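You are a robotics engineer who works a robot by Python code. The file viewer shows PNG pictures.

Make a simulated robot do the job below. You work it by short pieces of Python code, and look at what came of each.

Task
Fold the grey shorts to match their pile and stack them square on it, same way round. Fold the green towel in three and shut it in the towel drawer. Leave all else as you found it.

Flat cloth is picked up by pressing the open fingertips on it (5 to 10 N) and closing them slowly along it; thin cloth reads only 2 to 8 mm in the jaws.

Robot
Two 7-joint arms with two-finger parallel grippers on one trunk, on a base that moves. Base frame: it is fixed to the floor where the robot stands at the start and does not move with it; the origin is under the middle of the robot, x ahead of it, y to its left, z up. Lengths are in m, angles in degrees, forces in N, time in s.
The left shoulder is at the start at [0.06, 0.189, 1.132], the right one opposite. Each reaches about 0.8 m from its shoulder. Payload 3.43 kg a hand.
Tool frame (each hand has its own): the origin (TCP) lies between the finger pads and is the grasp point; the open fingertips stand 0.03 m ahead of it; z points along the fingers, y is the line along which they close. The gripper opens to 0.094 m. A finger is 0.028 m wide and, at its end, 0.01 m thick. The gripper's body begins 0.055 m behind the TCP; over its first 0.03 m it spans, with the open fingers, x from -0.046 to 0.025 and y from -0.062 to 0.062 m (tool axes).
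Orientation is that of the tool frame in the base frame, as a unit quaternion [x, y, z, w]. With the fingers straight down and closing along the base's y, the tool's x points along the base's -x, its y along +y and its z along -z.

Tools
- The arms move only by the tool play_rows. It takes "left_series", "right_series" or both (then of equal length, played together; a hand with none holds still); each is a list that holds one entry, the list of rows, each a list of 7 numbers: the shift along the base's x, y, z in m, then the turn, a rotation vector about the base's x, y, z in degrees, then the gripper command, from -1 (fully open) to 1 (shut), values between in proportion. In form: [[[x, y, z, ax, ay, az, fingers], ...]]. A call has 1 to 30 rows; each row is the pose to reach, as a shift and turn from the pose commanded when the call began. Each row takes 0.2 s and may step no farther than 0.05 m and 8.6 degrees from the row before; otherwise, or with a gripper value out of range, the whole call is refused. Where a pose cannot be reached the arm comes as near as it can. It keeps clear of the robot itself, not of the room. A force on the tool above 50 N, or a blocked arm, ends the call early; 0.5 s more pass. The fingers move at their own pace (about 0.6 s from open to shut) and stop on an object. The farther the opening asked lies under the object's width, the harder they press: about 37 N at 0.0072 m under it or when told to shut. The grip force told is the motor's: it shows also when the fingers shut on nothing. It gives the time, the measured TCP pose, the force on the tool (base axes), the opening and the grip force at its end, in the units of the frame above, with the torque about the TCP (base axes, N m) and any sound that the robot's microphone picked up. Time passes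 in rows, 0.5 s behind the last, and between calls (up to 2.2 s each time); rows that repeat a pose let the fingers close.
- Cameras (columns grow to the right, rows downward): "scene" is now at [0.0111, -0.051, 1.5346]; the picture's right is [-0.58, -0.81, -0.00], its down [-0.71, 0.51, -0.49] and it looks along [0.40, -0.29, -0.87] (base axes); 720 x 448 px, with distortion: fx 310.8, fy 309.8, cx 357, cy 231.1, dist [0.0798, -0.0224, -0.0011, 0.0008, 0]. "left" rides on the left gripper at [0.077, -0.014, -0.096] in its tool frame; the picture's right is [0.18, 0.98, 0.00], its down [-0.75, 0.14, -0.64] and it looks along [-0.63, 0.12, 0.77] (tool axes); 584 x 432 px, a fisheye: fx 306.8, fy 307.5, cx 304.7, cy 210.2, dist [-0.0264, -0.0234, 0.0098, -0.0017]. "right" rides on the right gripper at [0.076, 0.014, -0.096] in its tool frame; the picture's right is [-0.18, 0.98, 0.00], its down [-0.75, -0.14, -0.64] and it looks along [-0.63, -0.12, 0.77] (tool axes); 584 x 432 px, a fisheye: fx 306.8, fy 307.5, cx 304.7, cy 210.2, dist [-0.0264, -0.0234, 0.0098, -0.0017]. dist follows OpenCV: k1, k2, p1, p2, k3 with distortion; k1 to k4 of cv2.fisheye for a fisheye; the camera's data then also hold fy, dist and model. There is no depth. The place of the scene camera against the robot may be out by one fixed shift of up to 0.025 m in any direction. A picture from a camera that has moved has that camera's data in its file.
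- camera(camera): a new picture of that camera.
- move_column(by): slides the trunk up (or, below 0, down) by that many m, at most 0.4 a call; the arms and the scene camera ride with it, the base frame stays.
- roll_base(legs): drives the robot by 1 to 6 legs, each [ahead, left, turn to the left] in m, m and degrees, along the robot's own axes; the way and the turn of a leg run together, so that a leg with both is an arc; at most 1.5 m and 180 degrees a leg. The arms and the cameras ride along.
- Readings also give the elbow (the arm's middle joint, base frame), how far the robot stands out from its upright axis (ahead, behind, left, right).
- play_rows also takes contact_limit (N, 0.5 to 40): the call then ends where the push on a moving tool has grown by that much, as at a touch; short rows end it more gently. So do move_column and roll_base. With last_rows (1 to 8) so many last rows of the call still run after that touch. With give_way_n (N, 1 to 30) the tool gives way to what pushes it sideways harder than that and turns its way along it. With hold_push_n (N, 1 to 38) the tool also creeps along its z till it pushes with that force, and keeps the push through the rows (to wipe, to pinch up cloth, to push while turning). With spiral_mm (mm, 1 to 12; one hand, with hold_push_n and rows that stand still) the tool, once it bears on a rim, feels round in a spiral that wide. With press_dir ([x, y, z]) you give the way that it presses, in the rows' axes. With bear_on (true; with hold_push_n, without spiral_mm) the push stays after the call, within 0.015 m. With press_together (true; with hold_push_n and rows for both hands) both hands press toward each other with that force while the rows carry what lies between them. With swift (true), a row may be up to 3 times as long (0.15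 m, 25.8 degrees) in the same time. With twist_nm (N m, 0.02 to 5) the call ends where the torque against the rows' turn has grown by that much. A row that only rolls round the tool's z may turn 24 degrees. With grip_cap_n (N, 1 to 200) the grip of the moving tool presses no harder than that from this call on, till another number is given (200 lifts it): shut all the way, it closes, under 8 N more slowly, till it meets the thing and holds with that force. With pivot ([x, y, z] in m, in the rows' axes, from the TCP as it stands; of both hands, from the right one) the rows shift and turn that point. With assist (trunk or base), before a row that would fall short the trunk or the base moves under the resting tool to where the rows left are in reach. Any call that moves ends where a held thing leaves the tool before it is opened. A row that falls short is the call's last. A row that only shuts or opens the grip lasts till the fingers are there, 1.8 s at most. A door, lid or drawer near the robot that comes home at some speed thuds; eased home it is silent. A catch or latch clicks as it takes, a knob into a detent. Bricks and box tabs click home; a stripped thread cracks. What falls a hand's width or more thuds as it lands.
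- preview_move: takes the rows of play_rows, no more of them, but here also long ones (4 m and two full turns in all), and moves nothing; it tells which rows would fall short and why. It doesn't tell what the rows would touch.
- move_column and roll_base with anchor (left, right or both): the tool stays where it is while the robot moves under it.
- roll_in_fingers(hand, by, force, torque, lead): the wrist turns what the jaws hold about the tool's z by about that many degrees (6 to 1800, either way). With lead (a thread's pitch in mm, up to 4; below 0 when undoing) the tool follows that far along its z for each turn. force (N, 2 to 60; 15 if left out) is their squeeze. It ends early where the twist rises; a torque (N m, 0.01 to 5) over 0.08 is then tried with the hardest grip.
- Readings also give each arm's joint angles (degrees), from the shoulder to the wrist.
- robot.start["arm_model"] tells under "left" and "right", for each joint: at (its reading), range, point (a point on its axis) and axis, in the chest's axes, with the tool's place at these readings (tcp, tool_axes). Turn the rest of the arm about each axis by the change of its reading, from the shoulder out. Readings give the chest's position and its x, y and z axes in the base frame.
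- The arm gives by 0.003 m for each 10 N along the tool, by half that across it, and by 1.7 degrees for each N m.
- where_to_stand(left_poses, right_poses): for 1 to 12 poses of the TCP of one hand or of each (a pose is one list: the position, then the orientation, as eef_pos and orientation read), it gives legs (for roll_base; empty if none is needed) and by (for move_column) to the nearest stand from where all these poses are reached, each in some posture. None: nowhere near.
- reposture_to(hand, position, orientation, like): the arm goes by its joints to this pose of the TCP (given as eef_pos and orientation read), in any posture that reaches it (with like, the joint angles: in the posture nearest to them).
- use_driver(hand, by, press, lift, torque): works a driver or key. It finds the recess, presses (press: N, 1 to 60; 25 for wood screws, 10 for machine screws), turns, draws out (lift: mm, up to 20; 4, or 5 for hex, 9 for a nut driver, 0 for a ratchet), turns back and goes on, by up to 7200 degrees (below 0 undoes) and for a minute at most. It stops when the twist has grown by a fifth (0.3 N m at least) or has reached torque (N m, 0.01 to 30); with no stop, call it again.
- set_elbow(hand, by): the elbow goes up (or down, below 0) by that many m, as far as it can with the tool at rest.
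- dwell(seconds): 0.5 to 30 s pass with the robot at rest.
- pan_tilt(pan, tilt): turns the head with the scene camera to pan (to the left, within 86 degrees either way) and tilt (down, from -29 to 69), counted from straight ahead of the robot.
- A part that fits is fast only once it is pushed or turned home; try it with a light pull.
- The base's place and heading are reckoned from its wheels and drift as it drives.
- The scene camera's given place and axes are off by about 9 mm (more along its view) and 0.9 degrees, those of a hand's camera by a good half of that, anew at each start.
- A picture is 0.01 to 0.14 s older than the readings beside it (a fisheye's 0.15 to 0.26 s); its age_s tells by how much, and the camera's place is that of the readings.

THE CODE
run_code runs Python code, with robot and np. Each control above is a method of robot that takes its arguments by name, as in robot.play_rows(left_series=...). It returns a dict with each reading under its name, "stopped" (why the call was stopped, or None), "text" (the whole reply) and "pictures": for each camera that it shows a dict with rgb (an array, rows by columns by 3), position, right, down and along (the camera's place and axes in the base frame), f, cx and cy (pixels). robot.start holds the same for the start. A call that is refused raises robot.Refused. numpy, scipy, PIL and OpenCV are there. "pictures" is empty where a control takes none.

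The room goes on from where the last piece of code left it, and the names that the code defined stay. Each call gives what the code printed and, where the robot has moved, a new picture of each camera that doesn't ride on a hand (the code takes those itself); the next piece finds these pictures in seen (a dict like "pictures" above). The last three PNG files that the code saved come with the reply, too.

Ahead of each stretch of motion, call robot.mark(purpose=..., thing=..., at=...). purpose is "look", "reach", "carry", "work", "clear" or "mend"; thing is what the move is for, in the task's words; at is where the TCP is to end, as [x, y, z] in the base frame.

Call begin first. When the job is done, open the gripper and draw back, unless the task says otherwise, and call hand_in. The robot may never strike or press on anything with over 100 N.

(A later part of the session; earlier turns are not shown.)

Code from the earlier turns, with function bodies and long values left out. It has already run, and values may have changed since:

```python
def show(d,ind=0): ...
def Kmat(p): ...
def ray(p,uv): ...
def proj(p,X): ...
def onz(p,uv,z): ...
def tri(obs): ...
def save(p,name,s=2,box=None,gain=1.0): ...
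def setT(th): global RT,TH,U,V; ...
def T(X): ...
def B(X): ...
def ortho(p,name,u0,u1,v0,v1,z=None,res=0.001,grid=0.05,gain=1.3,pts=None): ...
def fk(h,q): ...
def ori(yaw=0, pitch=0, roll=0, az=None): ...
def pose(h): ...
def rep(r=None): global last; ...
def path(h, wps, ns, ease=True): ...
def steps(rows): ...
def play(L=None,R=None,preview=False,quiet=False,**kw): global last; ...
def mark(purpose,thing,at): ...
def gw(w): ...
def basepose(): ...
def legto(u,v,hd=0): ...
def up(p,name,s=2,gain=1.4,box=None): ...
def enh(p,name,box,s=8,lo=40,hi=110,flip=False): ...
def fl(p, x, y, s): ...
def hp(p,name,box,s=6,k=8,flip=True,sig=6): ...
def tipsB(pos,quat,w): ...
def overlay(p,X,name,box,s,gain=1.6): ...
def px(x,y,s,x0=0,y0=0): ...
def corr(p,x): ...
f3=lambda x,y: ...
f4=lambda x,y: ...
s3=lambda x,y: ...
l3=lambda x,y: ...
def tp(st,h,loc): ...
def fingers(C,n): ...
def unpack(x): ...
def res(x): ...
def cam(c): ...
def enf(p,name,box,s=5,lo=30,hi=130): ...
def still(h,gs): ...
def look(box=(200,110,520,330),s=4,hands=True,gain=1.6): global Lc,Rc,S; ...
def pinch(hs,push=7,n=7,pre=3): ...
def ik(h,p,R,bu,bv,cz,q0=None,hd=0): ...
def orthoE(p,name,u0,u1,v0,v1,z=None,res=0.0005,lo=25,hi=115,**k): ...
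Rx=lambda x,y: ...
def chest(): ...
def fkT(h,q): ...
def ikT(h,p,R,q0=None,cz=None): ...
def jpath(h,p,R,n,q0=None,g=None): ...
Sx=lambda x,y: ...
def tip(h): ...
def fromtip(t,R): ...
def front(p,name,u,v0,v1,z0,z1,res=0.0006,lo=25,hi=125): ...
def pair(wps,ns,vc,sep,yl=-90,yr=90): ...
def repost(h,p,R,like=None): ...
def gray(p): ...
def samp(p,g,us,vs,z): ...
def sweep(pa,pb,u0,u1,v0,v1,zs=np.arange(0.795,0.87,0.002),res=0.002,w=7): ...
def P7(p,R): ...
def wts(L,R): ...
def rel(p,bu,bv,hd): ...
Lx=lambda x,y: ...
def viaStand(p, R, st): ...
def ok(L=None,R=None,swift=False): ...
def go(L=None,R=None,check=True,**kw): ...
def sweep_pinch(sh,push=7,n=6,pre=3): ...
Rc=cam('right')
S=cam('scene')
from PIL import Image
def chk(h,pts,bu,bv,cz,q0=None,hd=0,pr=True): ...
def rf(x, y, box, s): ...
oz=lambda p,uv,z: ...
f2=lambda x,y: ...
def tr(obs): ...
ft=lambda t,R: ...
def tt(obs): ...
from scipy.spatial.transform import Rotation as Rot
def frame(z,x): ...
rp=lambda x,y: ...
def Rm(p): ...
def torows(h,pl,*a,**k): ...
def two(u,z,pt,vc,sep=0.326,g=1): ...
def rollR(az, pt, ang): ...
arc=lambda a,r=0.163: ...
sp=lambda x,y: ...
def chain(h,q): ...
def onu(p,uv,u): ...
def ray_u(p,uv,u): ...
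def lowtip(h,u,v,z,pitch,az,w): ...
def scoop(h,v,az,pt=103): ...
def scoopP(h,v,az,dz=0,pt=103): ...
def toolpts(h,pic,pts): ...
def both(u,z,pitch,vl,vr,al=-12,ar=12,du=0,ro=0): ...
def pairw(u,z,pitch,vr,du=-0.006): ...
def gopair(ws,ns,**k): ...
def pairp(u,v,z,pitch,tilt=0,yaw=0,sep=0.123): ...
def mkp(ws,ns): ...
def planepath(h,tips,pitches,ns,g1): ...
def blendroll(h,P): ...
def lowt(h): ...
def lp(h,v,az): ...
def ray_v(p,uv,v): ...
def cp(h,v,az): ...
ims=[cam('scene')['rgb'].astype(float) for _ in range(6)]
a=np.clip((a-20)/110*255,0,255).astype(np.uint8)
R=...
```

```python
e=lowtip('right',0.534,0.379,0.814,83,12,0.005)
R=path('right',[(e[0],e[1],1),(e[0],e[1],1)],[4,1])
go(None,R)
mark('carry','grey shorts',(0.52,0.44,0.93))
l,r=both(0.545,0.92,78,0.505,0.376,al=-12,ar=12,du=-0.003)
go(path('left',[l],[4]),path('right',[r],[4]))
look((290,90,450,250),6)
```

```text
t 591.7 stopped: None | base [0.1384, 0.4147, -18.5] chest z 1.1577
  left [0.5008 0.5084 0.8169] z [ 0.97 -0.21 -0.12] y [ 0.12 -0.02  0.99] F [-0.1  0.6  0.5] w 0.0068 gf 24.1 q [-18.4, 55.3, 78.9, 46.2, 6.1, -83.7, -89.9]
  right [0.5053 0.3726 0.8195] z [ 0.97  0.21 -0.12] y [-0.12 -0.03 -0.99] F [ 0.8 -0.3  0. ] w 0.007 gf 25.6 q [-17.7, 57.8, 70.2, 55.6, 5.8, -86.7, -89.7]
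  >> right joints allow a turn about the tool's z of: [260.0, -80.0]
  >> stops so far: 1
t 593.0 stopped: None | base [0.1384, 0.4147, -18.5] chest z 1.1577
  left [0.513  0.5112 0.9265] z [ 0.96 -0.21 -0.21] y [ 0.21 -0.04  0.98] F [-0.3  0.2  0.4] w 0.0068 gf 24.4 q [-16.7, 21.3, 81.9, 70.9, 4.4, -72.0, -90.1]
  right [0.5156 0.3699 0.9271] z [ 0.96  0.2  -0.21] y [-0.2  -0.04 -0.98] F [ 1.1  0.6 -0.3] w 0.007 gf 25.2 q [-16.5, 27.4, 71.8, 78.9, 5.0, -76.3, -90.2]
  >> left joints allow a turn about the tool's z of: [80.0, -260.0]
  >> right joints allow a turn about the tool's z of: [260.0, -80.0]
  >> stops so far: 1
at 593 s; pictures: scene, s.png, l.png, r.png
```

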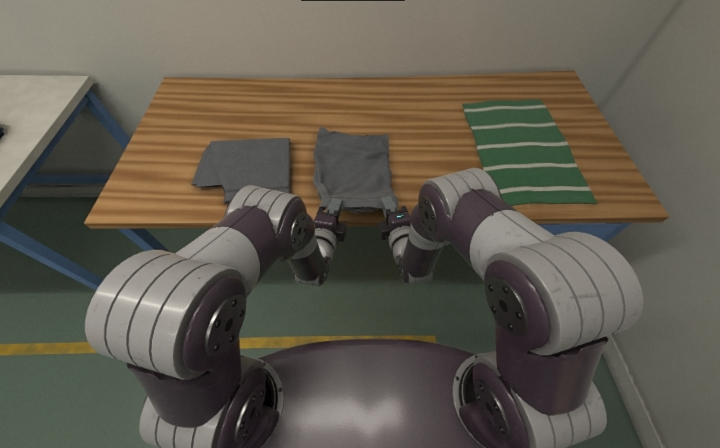

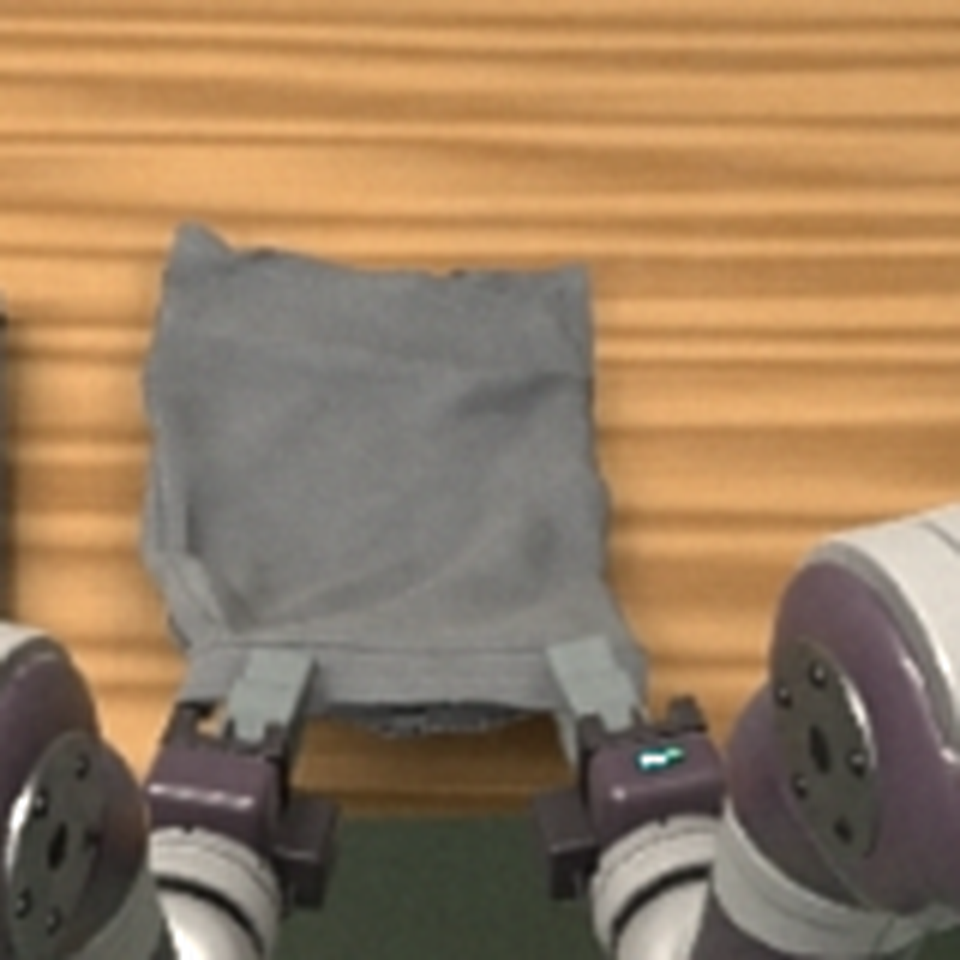

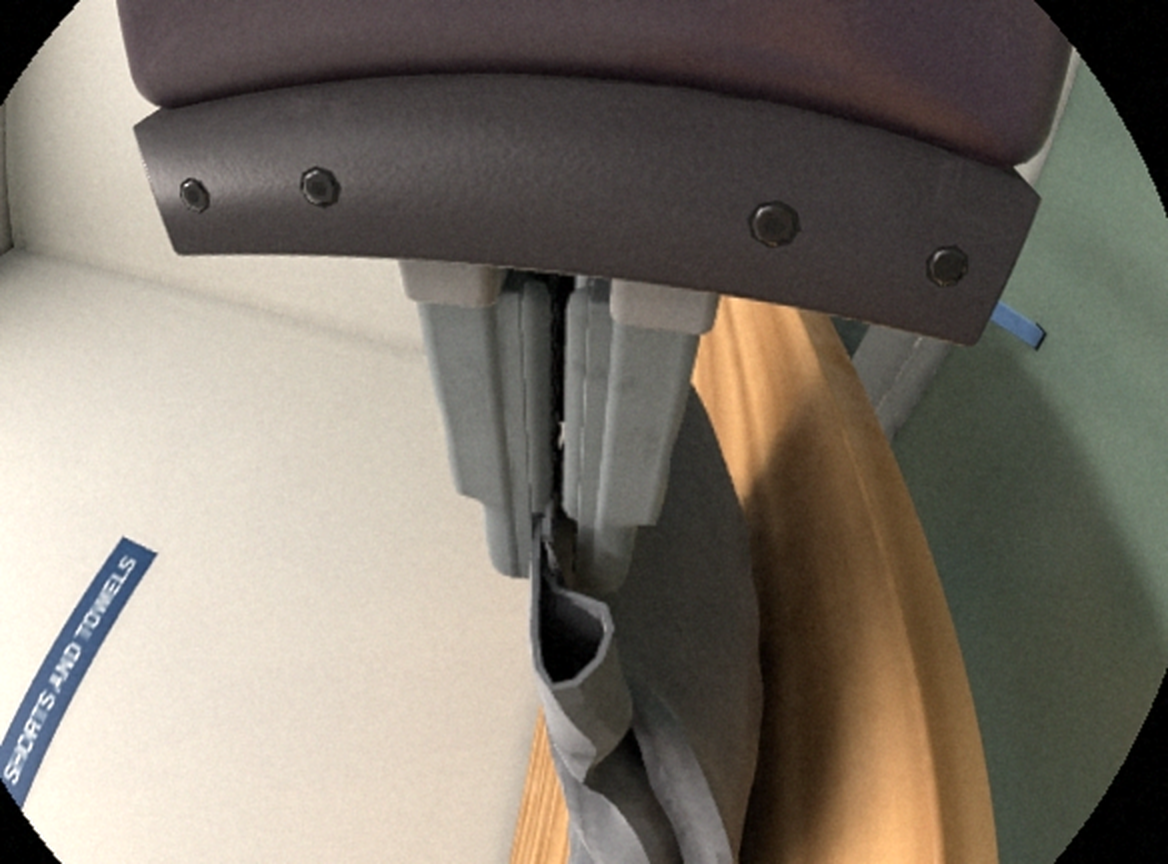

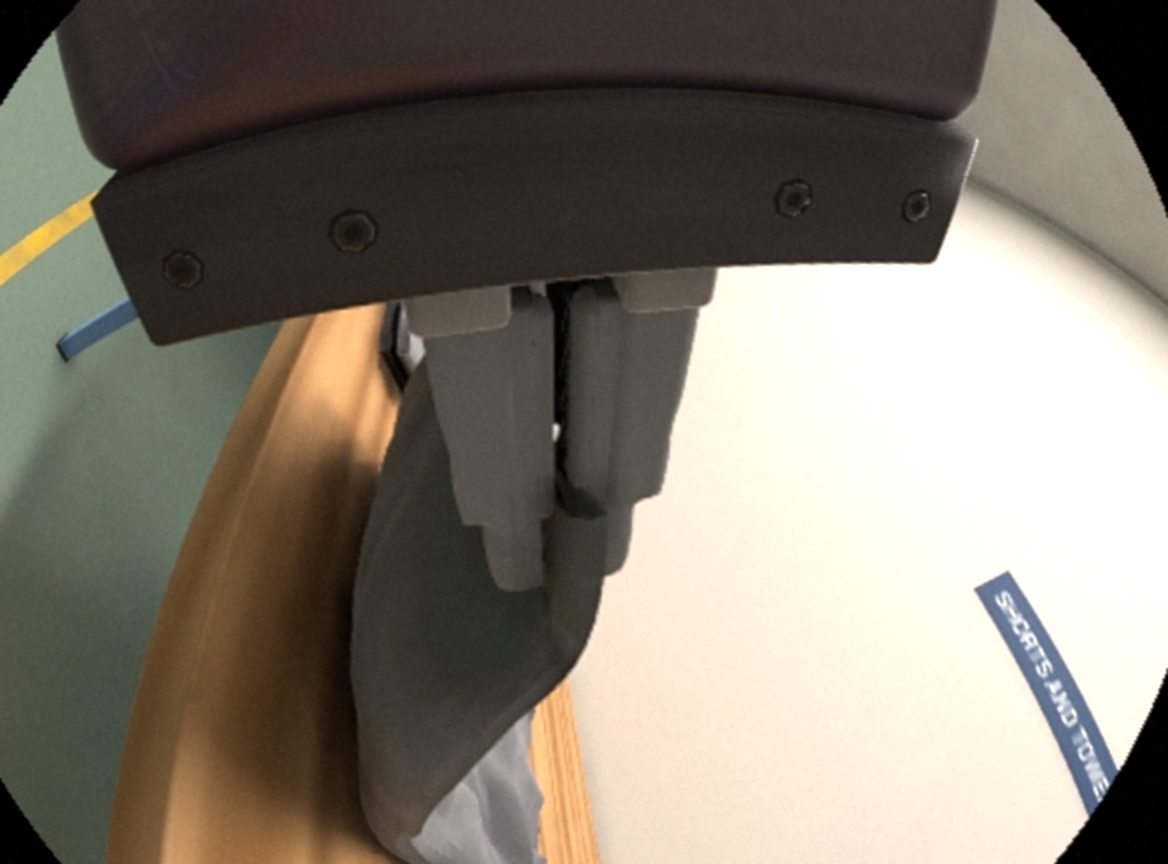

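```python
mark('carry','grey shorts',(0.53,0.44,1.34))
rep(robot.move_column(by=0.13))
ws=[both(0.555,1.20,76,0.505,0.376,al=-12,ar=12,du=-0.003),both(0.56,1.335,75,0.505,0.376,al=-12,ar=12,du=-0.003)]
go(path('left',[w[0] for w in ws],[4,6]),path('right',[w[1] for w in ws],[4,6]))
look((260,40,480,300),4)
```

```text
t 595.3 stopped: None | base [0.1384, 0.4147, -18.5] chest z 1.2844
  left [0.5135 0.5114 1.0561] z [ 0.96 -0.21 -0.21] y [ 0.21 -0.04  0.98] F [-0.4  0.1  0.4] w 0.0068 gf 24.0 q [-16.8, 20.7, 81.7, 71.6, 4.5, -71.9, -90.1]
  right [0.5165 0.3702 1.0564] z [ 0.96  0.2  -0.21] y [-0.2  -0.04 -0.98] F [ 1.1  0.2 -0.5] w 0.007 gf 24.6 q [-16.5, 26.8, 71.8, 79.3, 5.0, -76.2, -90.3]
  >> stops so far: 1
t 597.7 stopped: None | base [0.1384, 0.4147, -18.5] chest z 1.2917
  left [0.5281 0.5112 1.3426] z [ 0.95 -0.21 -0.25] y [ 0.25 -0.06  0.97] F [-0.9  0.3 -0.6] w 0.0068 gf 24.4 q [-15.8, -19.2, 52.2, 100.5, 6.5, -29.1, -95.0]
  right [0.5307 0.3703 1.3437] z [ 0.95  0.2  -0.26] y [-0.25 -0.05 -0.97] F [ 0.9  0.3 -1. ] w 0.007 gf 25.2 q [-15.5, -15.6, 46.7, 103.9, 7.2, -30.3, -95.2]
  >> left joints allow a turn about the tool's z of: [70.0, -260.0]
  >> right joints allow a turn about the tool's z of: [260.0, -70.0]
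  >> stops so far: 1
at 598 s; pictures: scene, s.png, l.png, r.png
```

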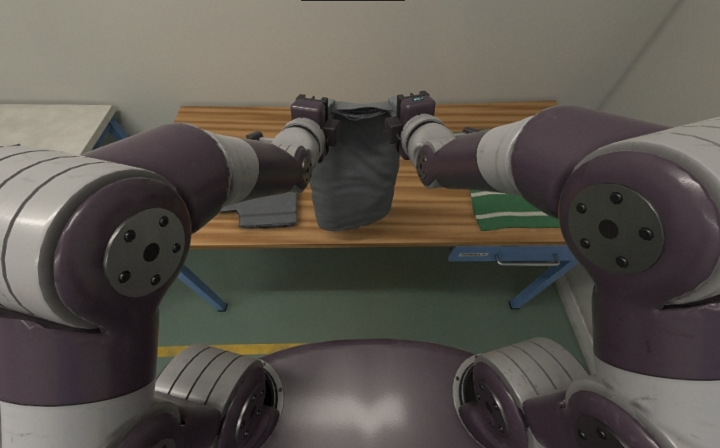

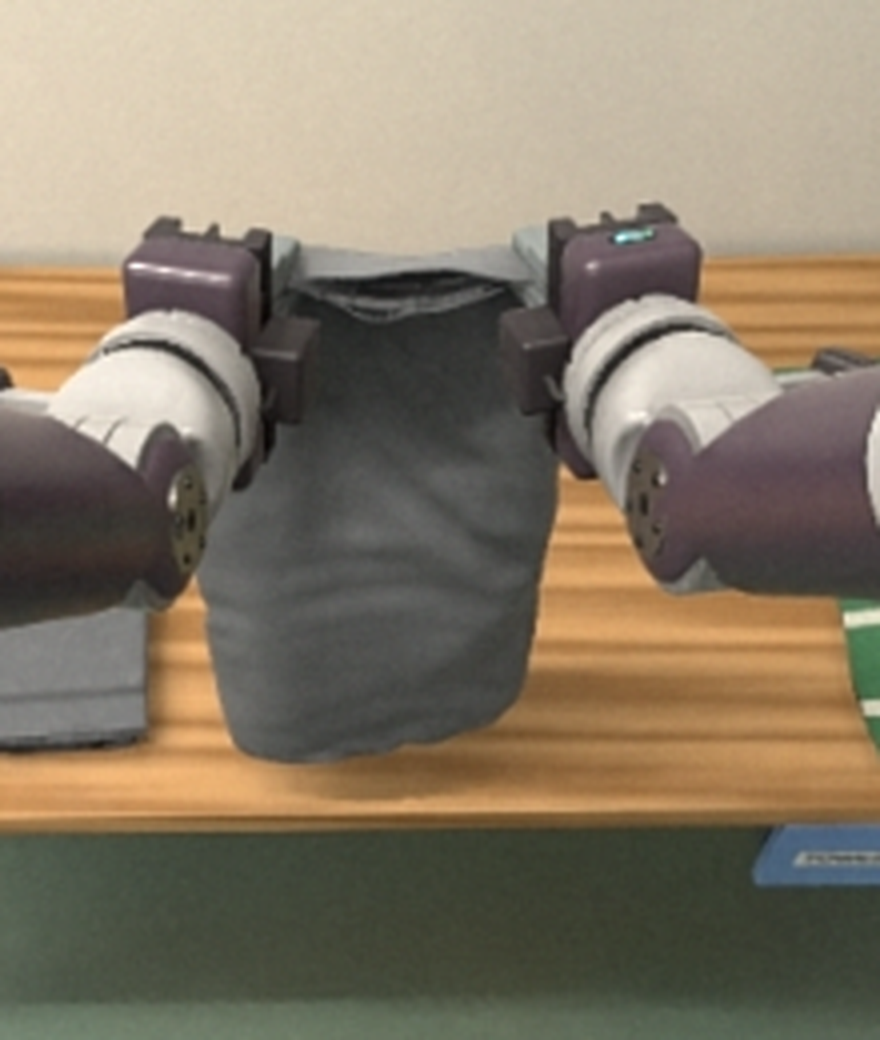

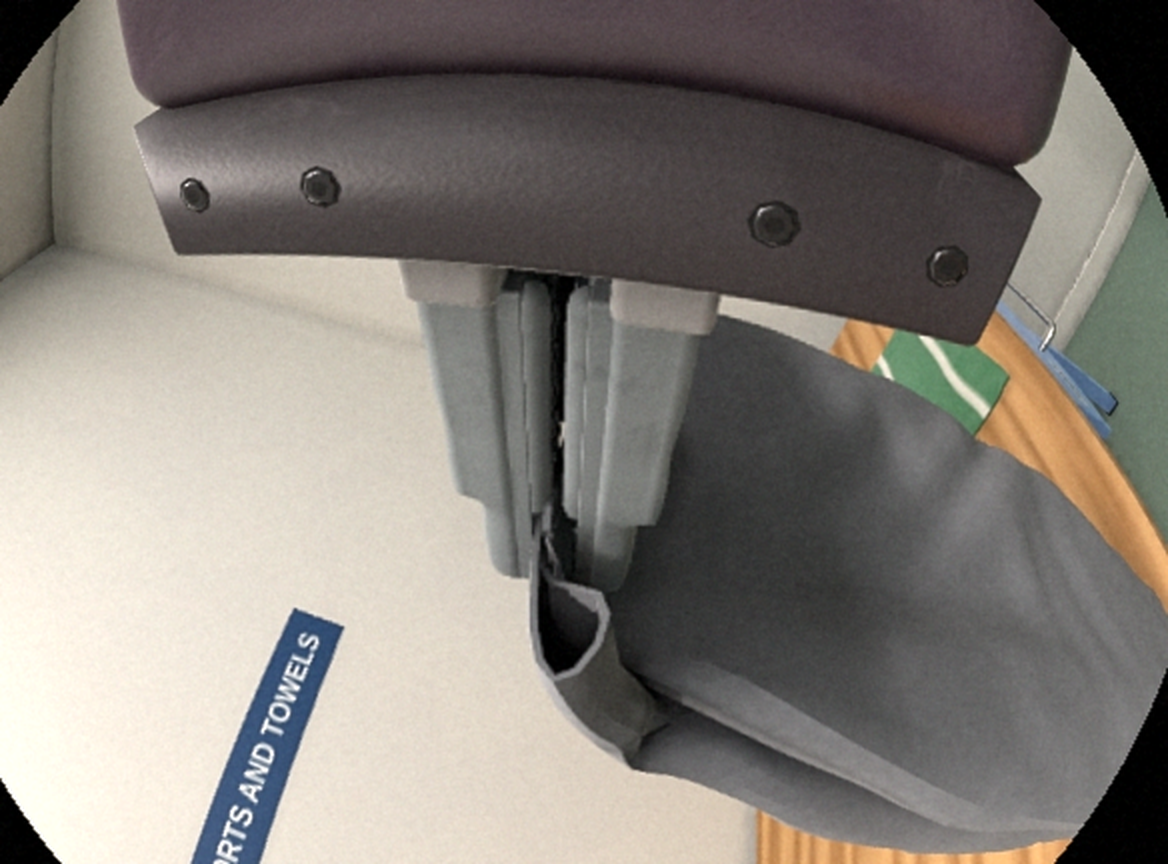

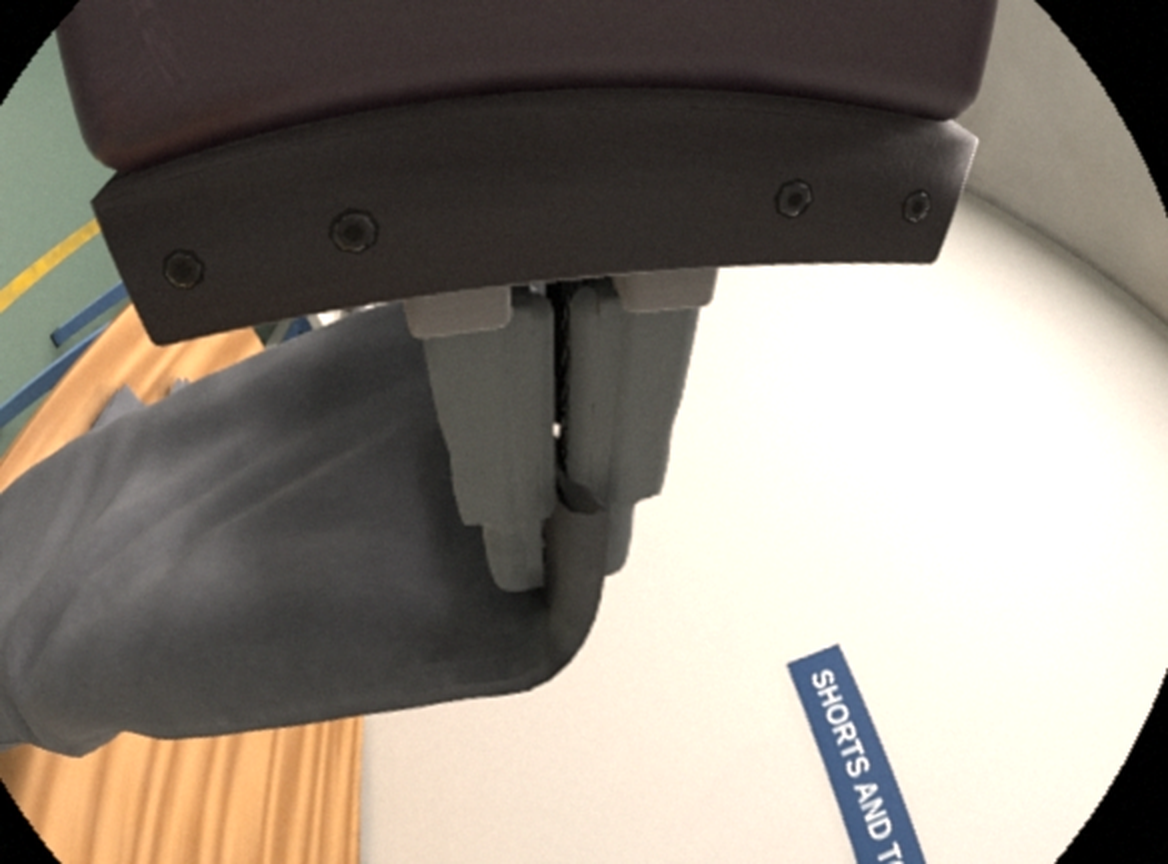

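```python
print([ray_u(S,(260+x/4,40+y/4),u) for x,y,u in [(240,745,0.56),(310,762,0.55),(400,748,0.55),(510,708,0.57),(530,660,0.57),(210,640,0.57),(557,470,0.57),(197,560,0.58)]])
a=np.mean([cam('scene')['rgb'].astype(float) for _ in range(5)],0)[140:250,290:420]
Image.fromarray(np.clip((a-15)/90*255,0,255).astype(np.uint8)).resize((130*8,110*8),Image.BICUBIC).save('a.png')
```

```text
[array([0.56 , 0.568, 0.909]), array([0.55 , 0.514, 0.898]), array([0.55 , 0.443, 0.915]), array([0.57 , 0.359, 0.939]), array([0.57 , 0.348, 0.999]), array([0.57 , 0.576, 1.028]), array([0.57 , 0.348, 1.184]), array([0.58 , 0.576, 1.1  ])]
at 600 s; pictures: a.png
```

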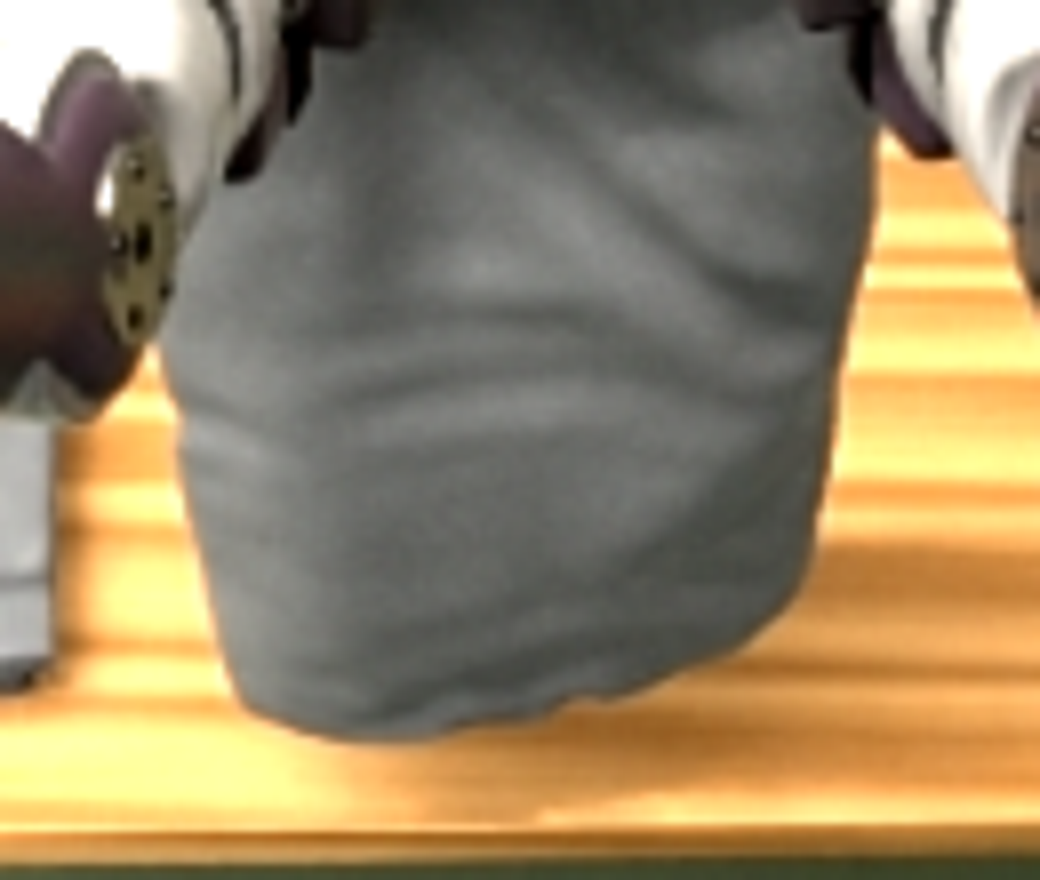

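```python
print('pile waist R',oz(S,(260+147/4,40+736/4),0.828),'waist L',oz(S,(240,226),0.828),basepose())
mark('carry','grey shorts',(0.445,0.745,1.34))
rep(robot.roll_base(legs=[legto(-0.088,0.711,3.5)]))
print(basepose())
look((260,40,480,300),4,hands=False)
orthoE(S,'a.png',0.50,1.02,0.58,1.06,z=0.828,res=0.0006,lo=20,hi=140)
```

```text
pile waist R [0.624, 0.661, 0.828] waist L [0.62, 0.853, 0.828] (array([-0.0011,  0.4372]), np.float64(0.10000000000000142))
t 602.8 stopped: None | base [0.1412, 0.7016, -14.5] chest z 1.2917
  left [0.4302 0.822  1.3431] z [ 0.96 -0.14 -0.26] y [ 0.25 -0.04  0.97] F [-1.1  0.1 -0.7] w 0.0068 gf 24.3 q [-16.0, -19.0, 51.9, 100.5, 7.8, -28.7, -96.2]
  right [0.4429 0.6815 1.3431] z [ 0.93  0.26 -0.25] y [-0.24 -0.07 -0.97] F [ 0.9  0.3 -1.3] w 0.007 gf 24.5 q [-15.4, -15.5, 46.7, 103.8, 7.1, -30.5, -95.0]
  >> stops so far: 1
(array([-0.09,  0.71]), np.float64(4.100000000000001))
at 603 s; pictures: scene, s.png, a.png
```

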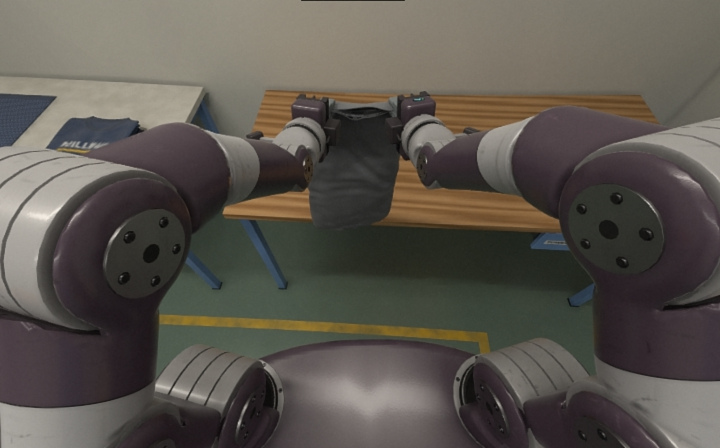

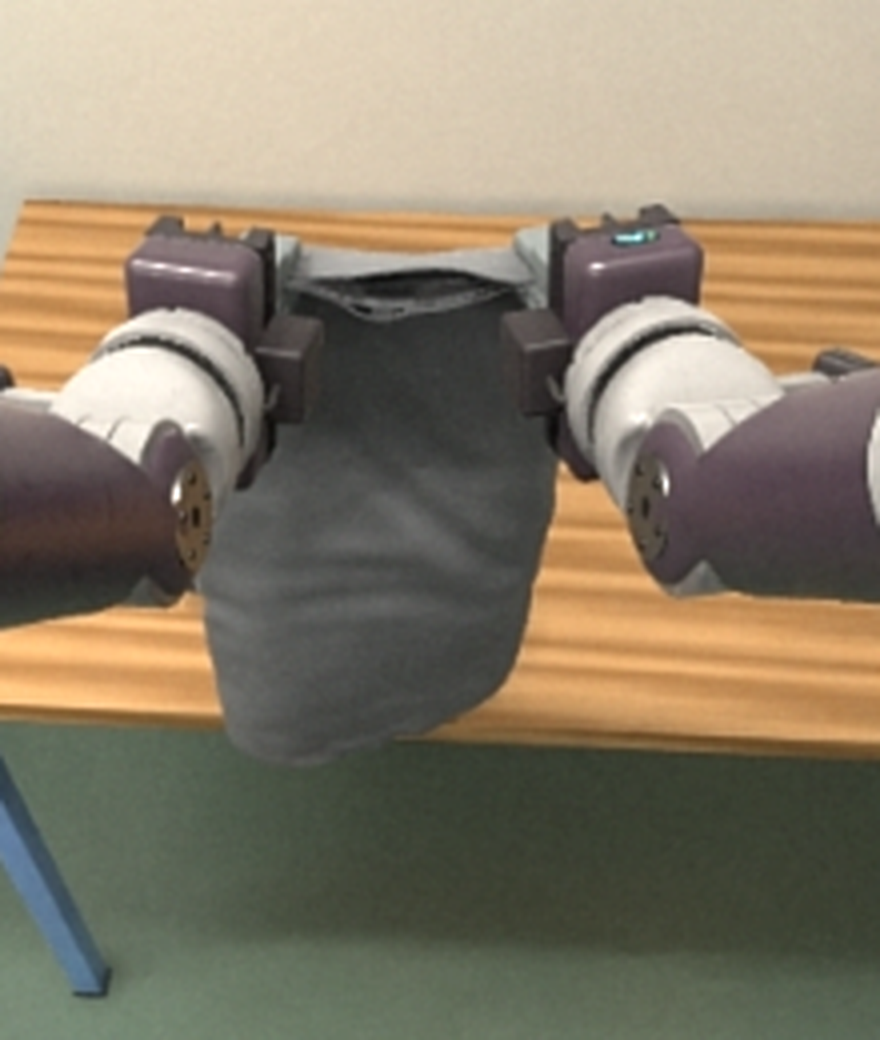

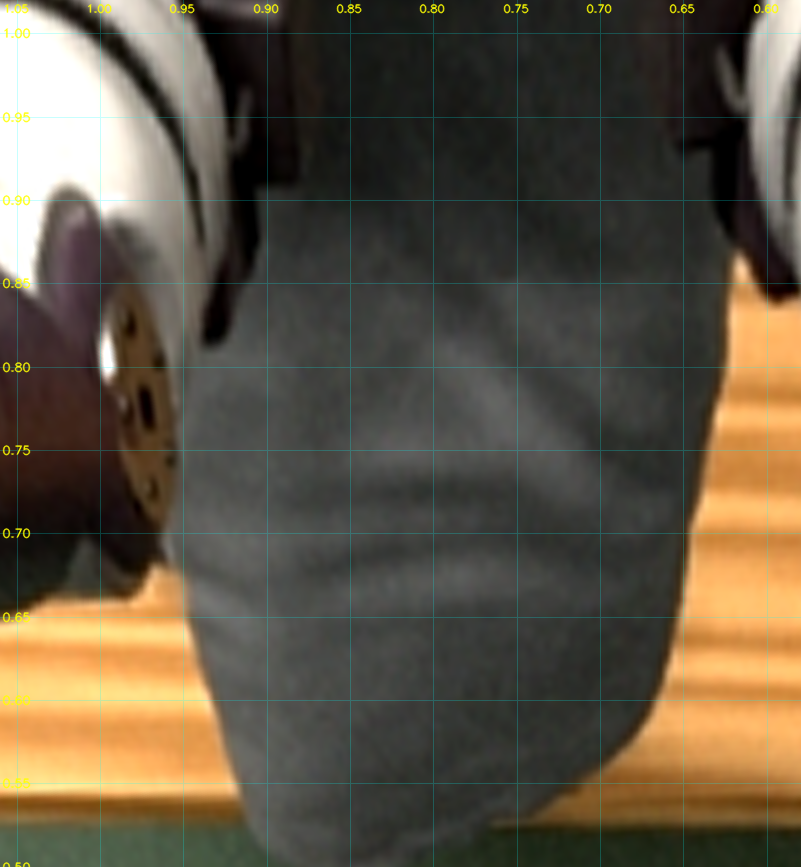

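```python
YW=4.1
def pr(u,z,pitch,dv=0,yaw=None,tilt=0):
    yaw=YW if yaw is None else yaw
    l,r=both(0,0,pitch,0.0645,-0.0645,al=-12,ar=12,du=-0.003)
    Q=Rot.from_euler('z',yaw,degrees=True)*Rot.from_euler('x',-tilt,degrees=True);c=np.array([u,0.752+0.07*(u-0.466)+dv,z])
    return (c+Q.apply(l[0]),Q*l[1],1),(c+Q.apply(r[0]),Q*r[1],1)
def gp(ws,ns,**k):
    W=[pr(*w) for w in ws]
    return go(path('left',[w[0] for w in W],ns),path('right',[w[1] for w in W],ns),**k)
mark('work','grey shorts',(0.42,0.75,1.13))
gp([(0.448,1.255,72)],[4])
rep(robot.move_column(by=-0.13))
look((260,40,480,300),4)
```

```text
t 604.9 stopped: None | base [0.1412, 0.7015, -14.5] chest z 1.2956
  left [0.4115 0.817  1.2647] z [ 0.94 -0.13 -0.3 ] y [ 0.3  -0.04  0.95] F [-0.7  0.2 -0.5] w 0.0068 gf 24.9 q [-17.5, -10.2, 52.8, 107.7, 7.3, -42.8, -93.9]
  right [0.4246 0.6773 1.265 ] z [ 0.91  0.26 -0.31] y [-0.3  -0.08 -0.95] F [ 1.   0.1 -0.8] w 0.007 gf 24.8 q [-16.1, -14.4, 58.6, 103.4, 6.4, -39.8, -93.3]
  >> left joints allow a turn about the tool's z of: [70.0, -260.0]
  >> right joints allow a turn about the tool's z of: [260.0, -80.0]
  >> stops so far: 1
t 607.0 stopped: None | base [0.1412, 0.7015, -14.5] chest z 1.1666
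  left [0.4112 0.8172 1.1356] z [ 0.94 -0.13 -0.31] y [ 0.31 -0.04  0.95] F [-0.7 -0.  -0.9] w 0.0068 gf 24.9 q [-17.6, -10.4, 52.9, 107.5, 7.9, -42.4, -94.2]
  right [0.4246 0.6769 1.1355] z [ 0.91  0.26 -0.31] y [-0.3  -0.08 -0.95] F [ 0.9  0.2 -1. ] w 0.007 gf 24.5 q [-16.1, -14.6, 59.1, 103.1, 6.3, -39.7, -93.2]
  >> stops so far: 1
at 607 s; pictures: scene, s.png, l.png, r.png
```

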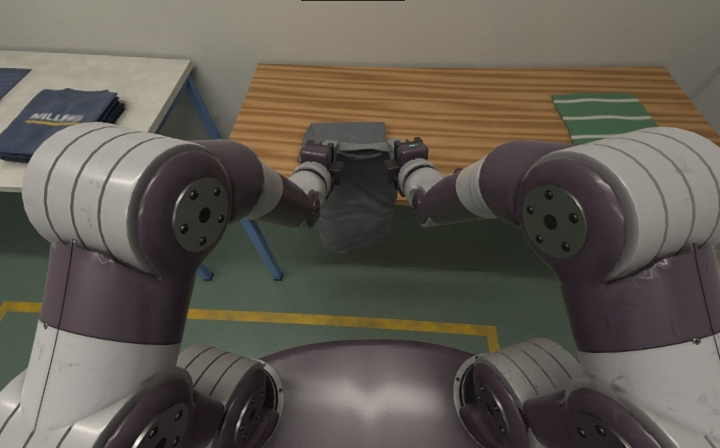

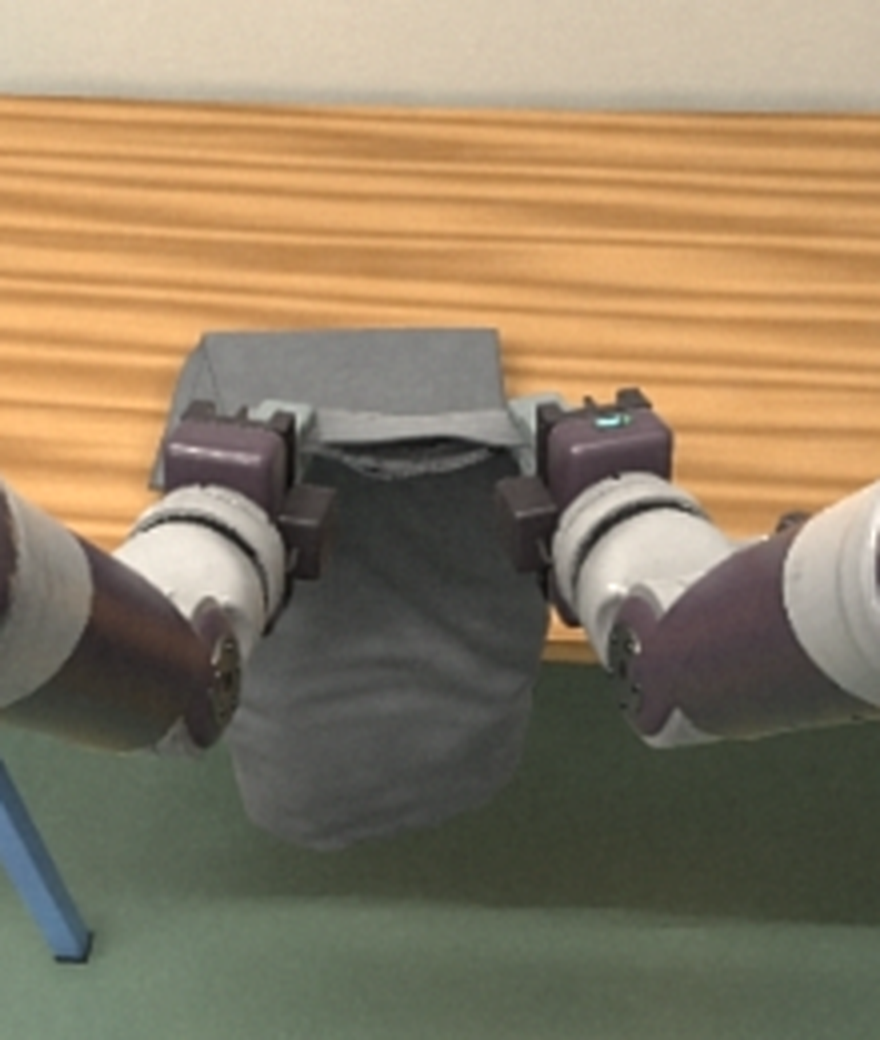

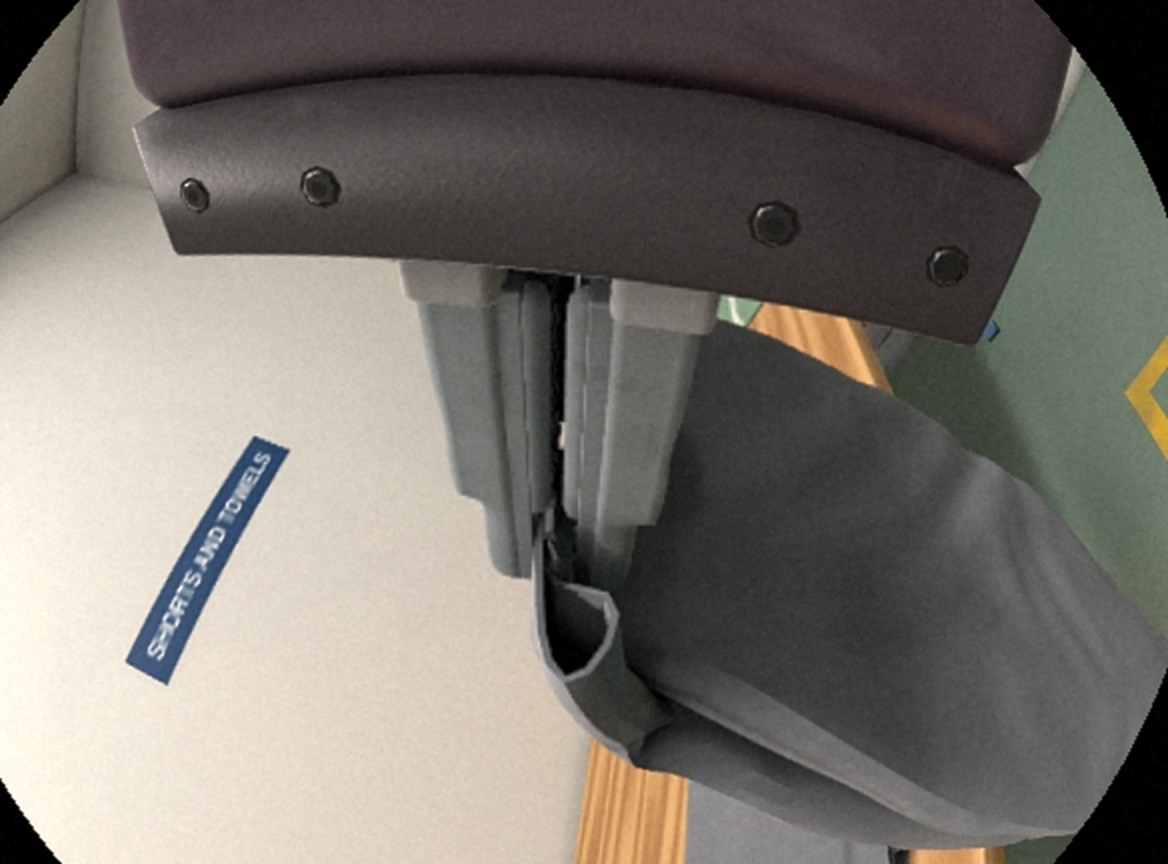

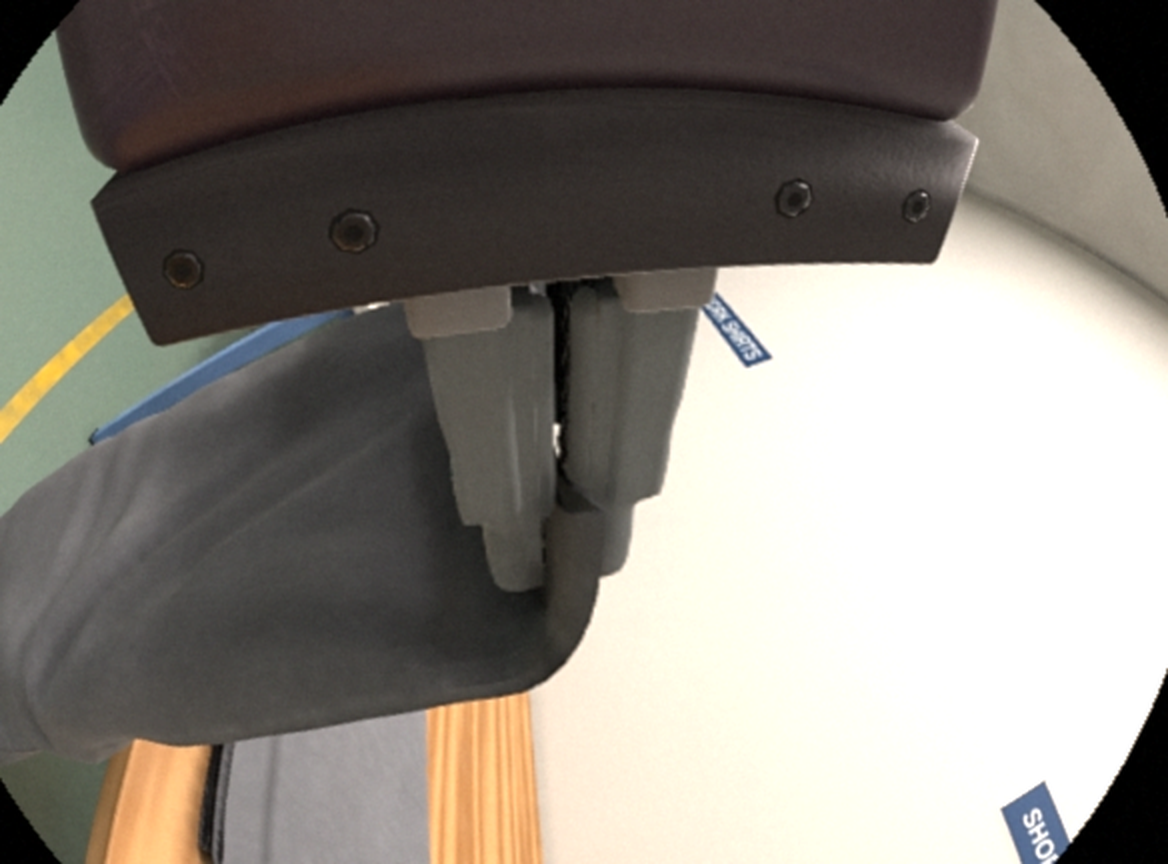

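```python
for nm,q,z in [('fold R',(498,329),0.828),('fold L',(205,333),0.828),('right edge',(503,400),0.828),('hem L',(150,488),0.815),('table edge',(570,641),0.803)]:
    print(nm,oz(S,(260+q[0]/4,40+q[1]/4),z))
print([oz(Rc,f2(*q),z) for q,z in [((222,860),0.828),((232,745),0.828),((428,712),0.828),((432,860),0.828),((113,860),0.803)]])
print([ray_u(S,(260+x/4,40+y/4),u) for x,y,u in [(243,800,0.47),(320,850,0.44),(490,803,0.46),(530,700,0.46),(232,745,0.47),(548,620,0.46)]])
```

```text
fold R [0.901, 0.686, 0.828]
fold L [0.885, 0.957, 0.828]
right edge [0.807, 0.68, 0.828]
hem L [0.699, 0.982, 0.815]
table edge [0.557, 0.623, 0.803]
[[0.635, 0.67, 0.828], [0.627, 0.759, 0.828], [0.904, 0.945, 0.828], [0.915, 0.76, 0.828], [0.566, 0.636, 0.803]]
[array([0.47 , 0.89 , 0.678]), array([0.44 , 0.823, 0.649]), array([0.46 , 0.68 , 0.707]), array([0.46 , 0.66 , 0.856]), array([0.47 , 0.889, 0.764]), array([0.46 , 0.655, 0.947])]
at 607 s; pictures: none, as the robot has not moved
```

```python
mark('work','grey shorts',(0.625,0.765,1.135))
rep(robot.roll_base(legs=[[0.21,0,0]]))
print(basepose())
look((260,40,480,330),4)
```

```text
t 608.7 stopped: None | base [0.3434, 0.6553, -13.6] chest z 1.1664
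  left [0.6226 0.8406 1.1339] z [ 0.94 -0.12 -0.31] y [ 0.31 -0.04  0.95] F [-0.7  0.5 -0.7] w 0.0068 gf 24.8 q [-17.8, -11.0, 53.0, 108.2, 8.1, -42.6, -94.3]
  right [0.6377 0.7006 1.134 ] z [ 0.91  0.27 -0.31] y [-0.3  -0.08 -0.95] F [ 1.   0.4 -1. ] w 0.007 gf 25.0 q [-16.2, -15.3, 59.2, 103.8, 6.6, -40.0, -93.4]
  >> stops so far: 1
(array([0.1164, 0.7306]), np.float64(5.000000000000002))
at 609 s; pictures: scene, s.png, l.png, r.png
```

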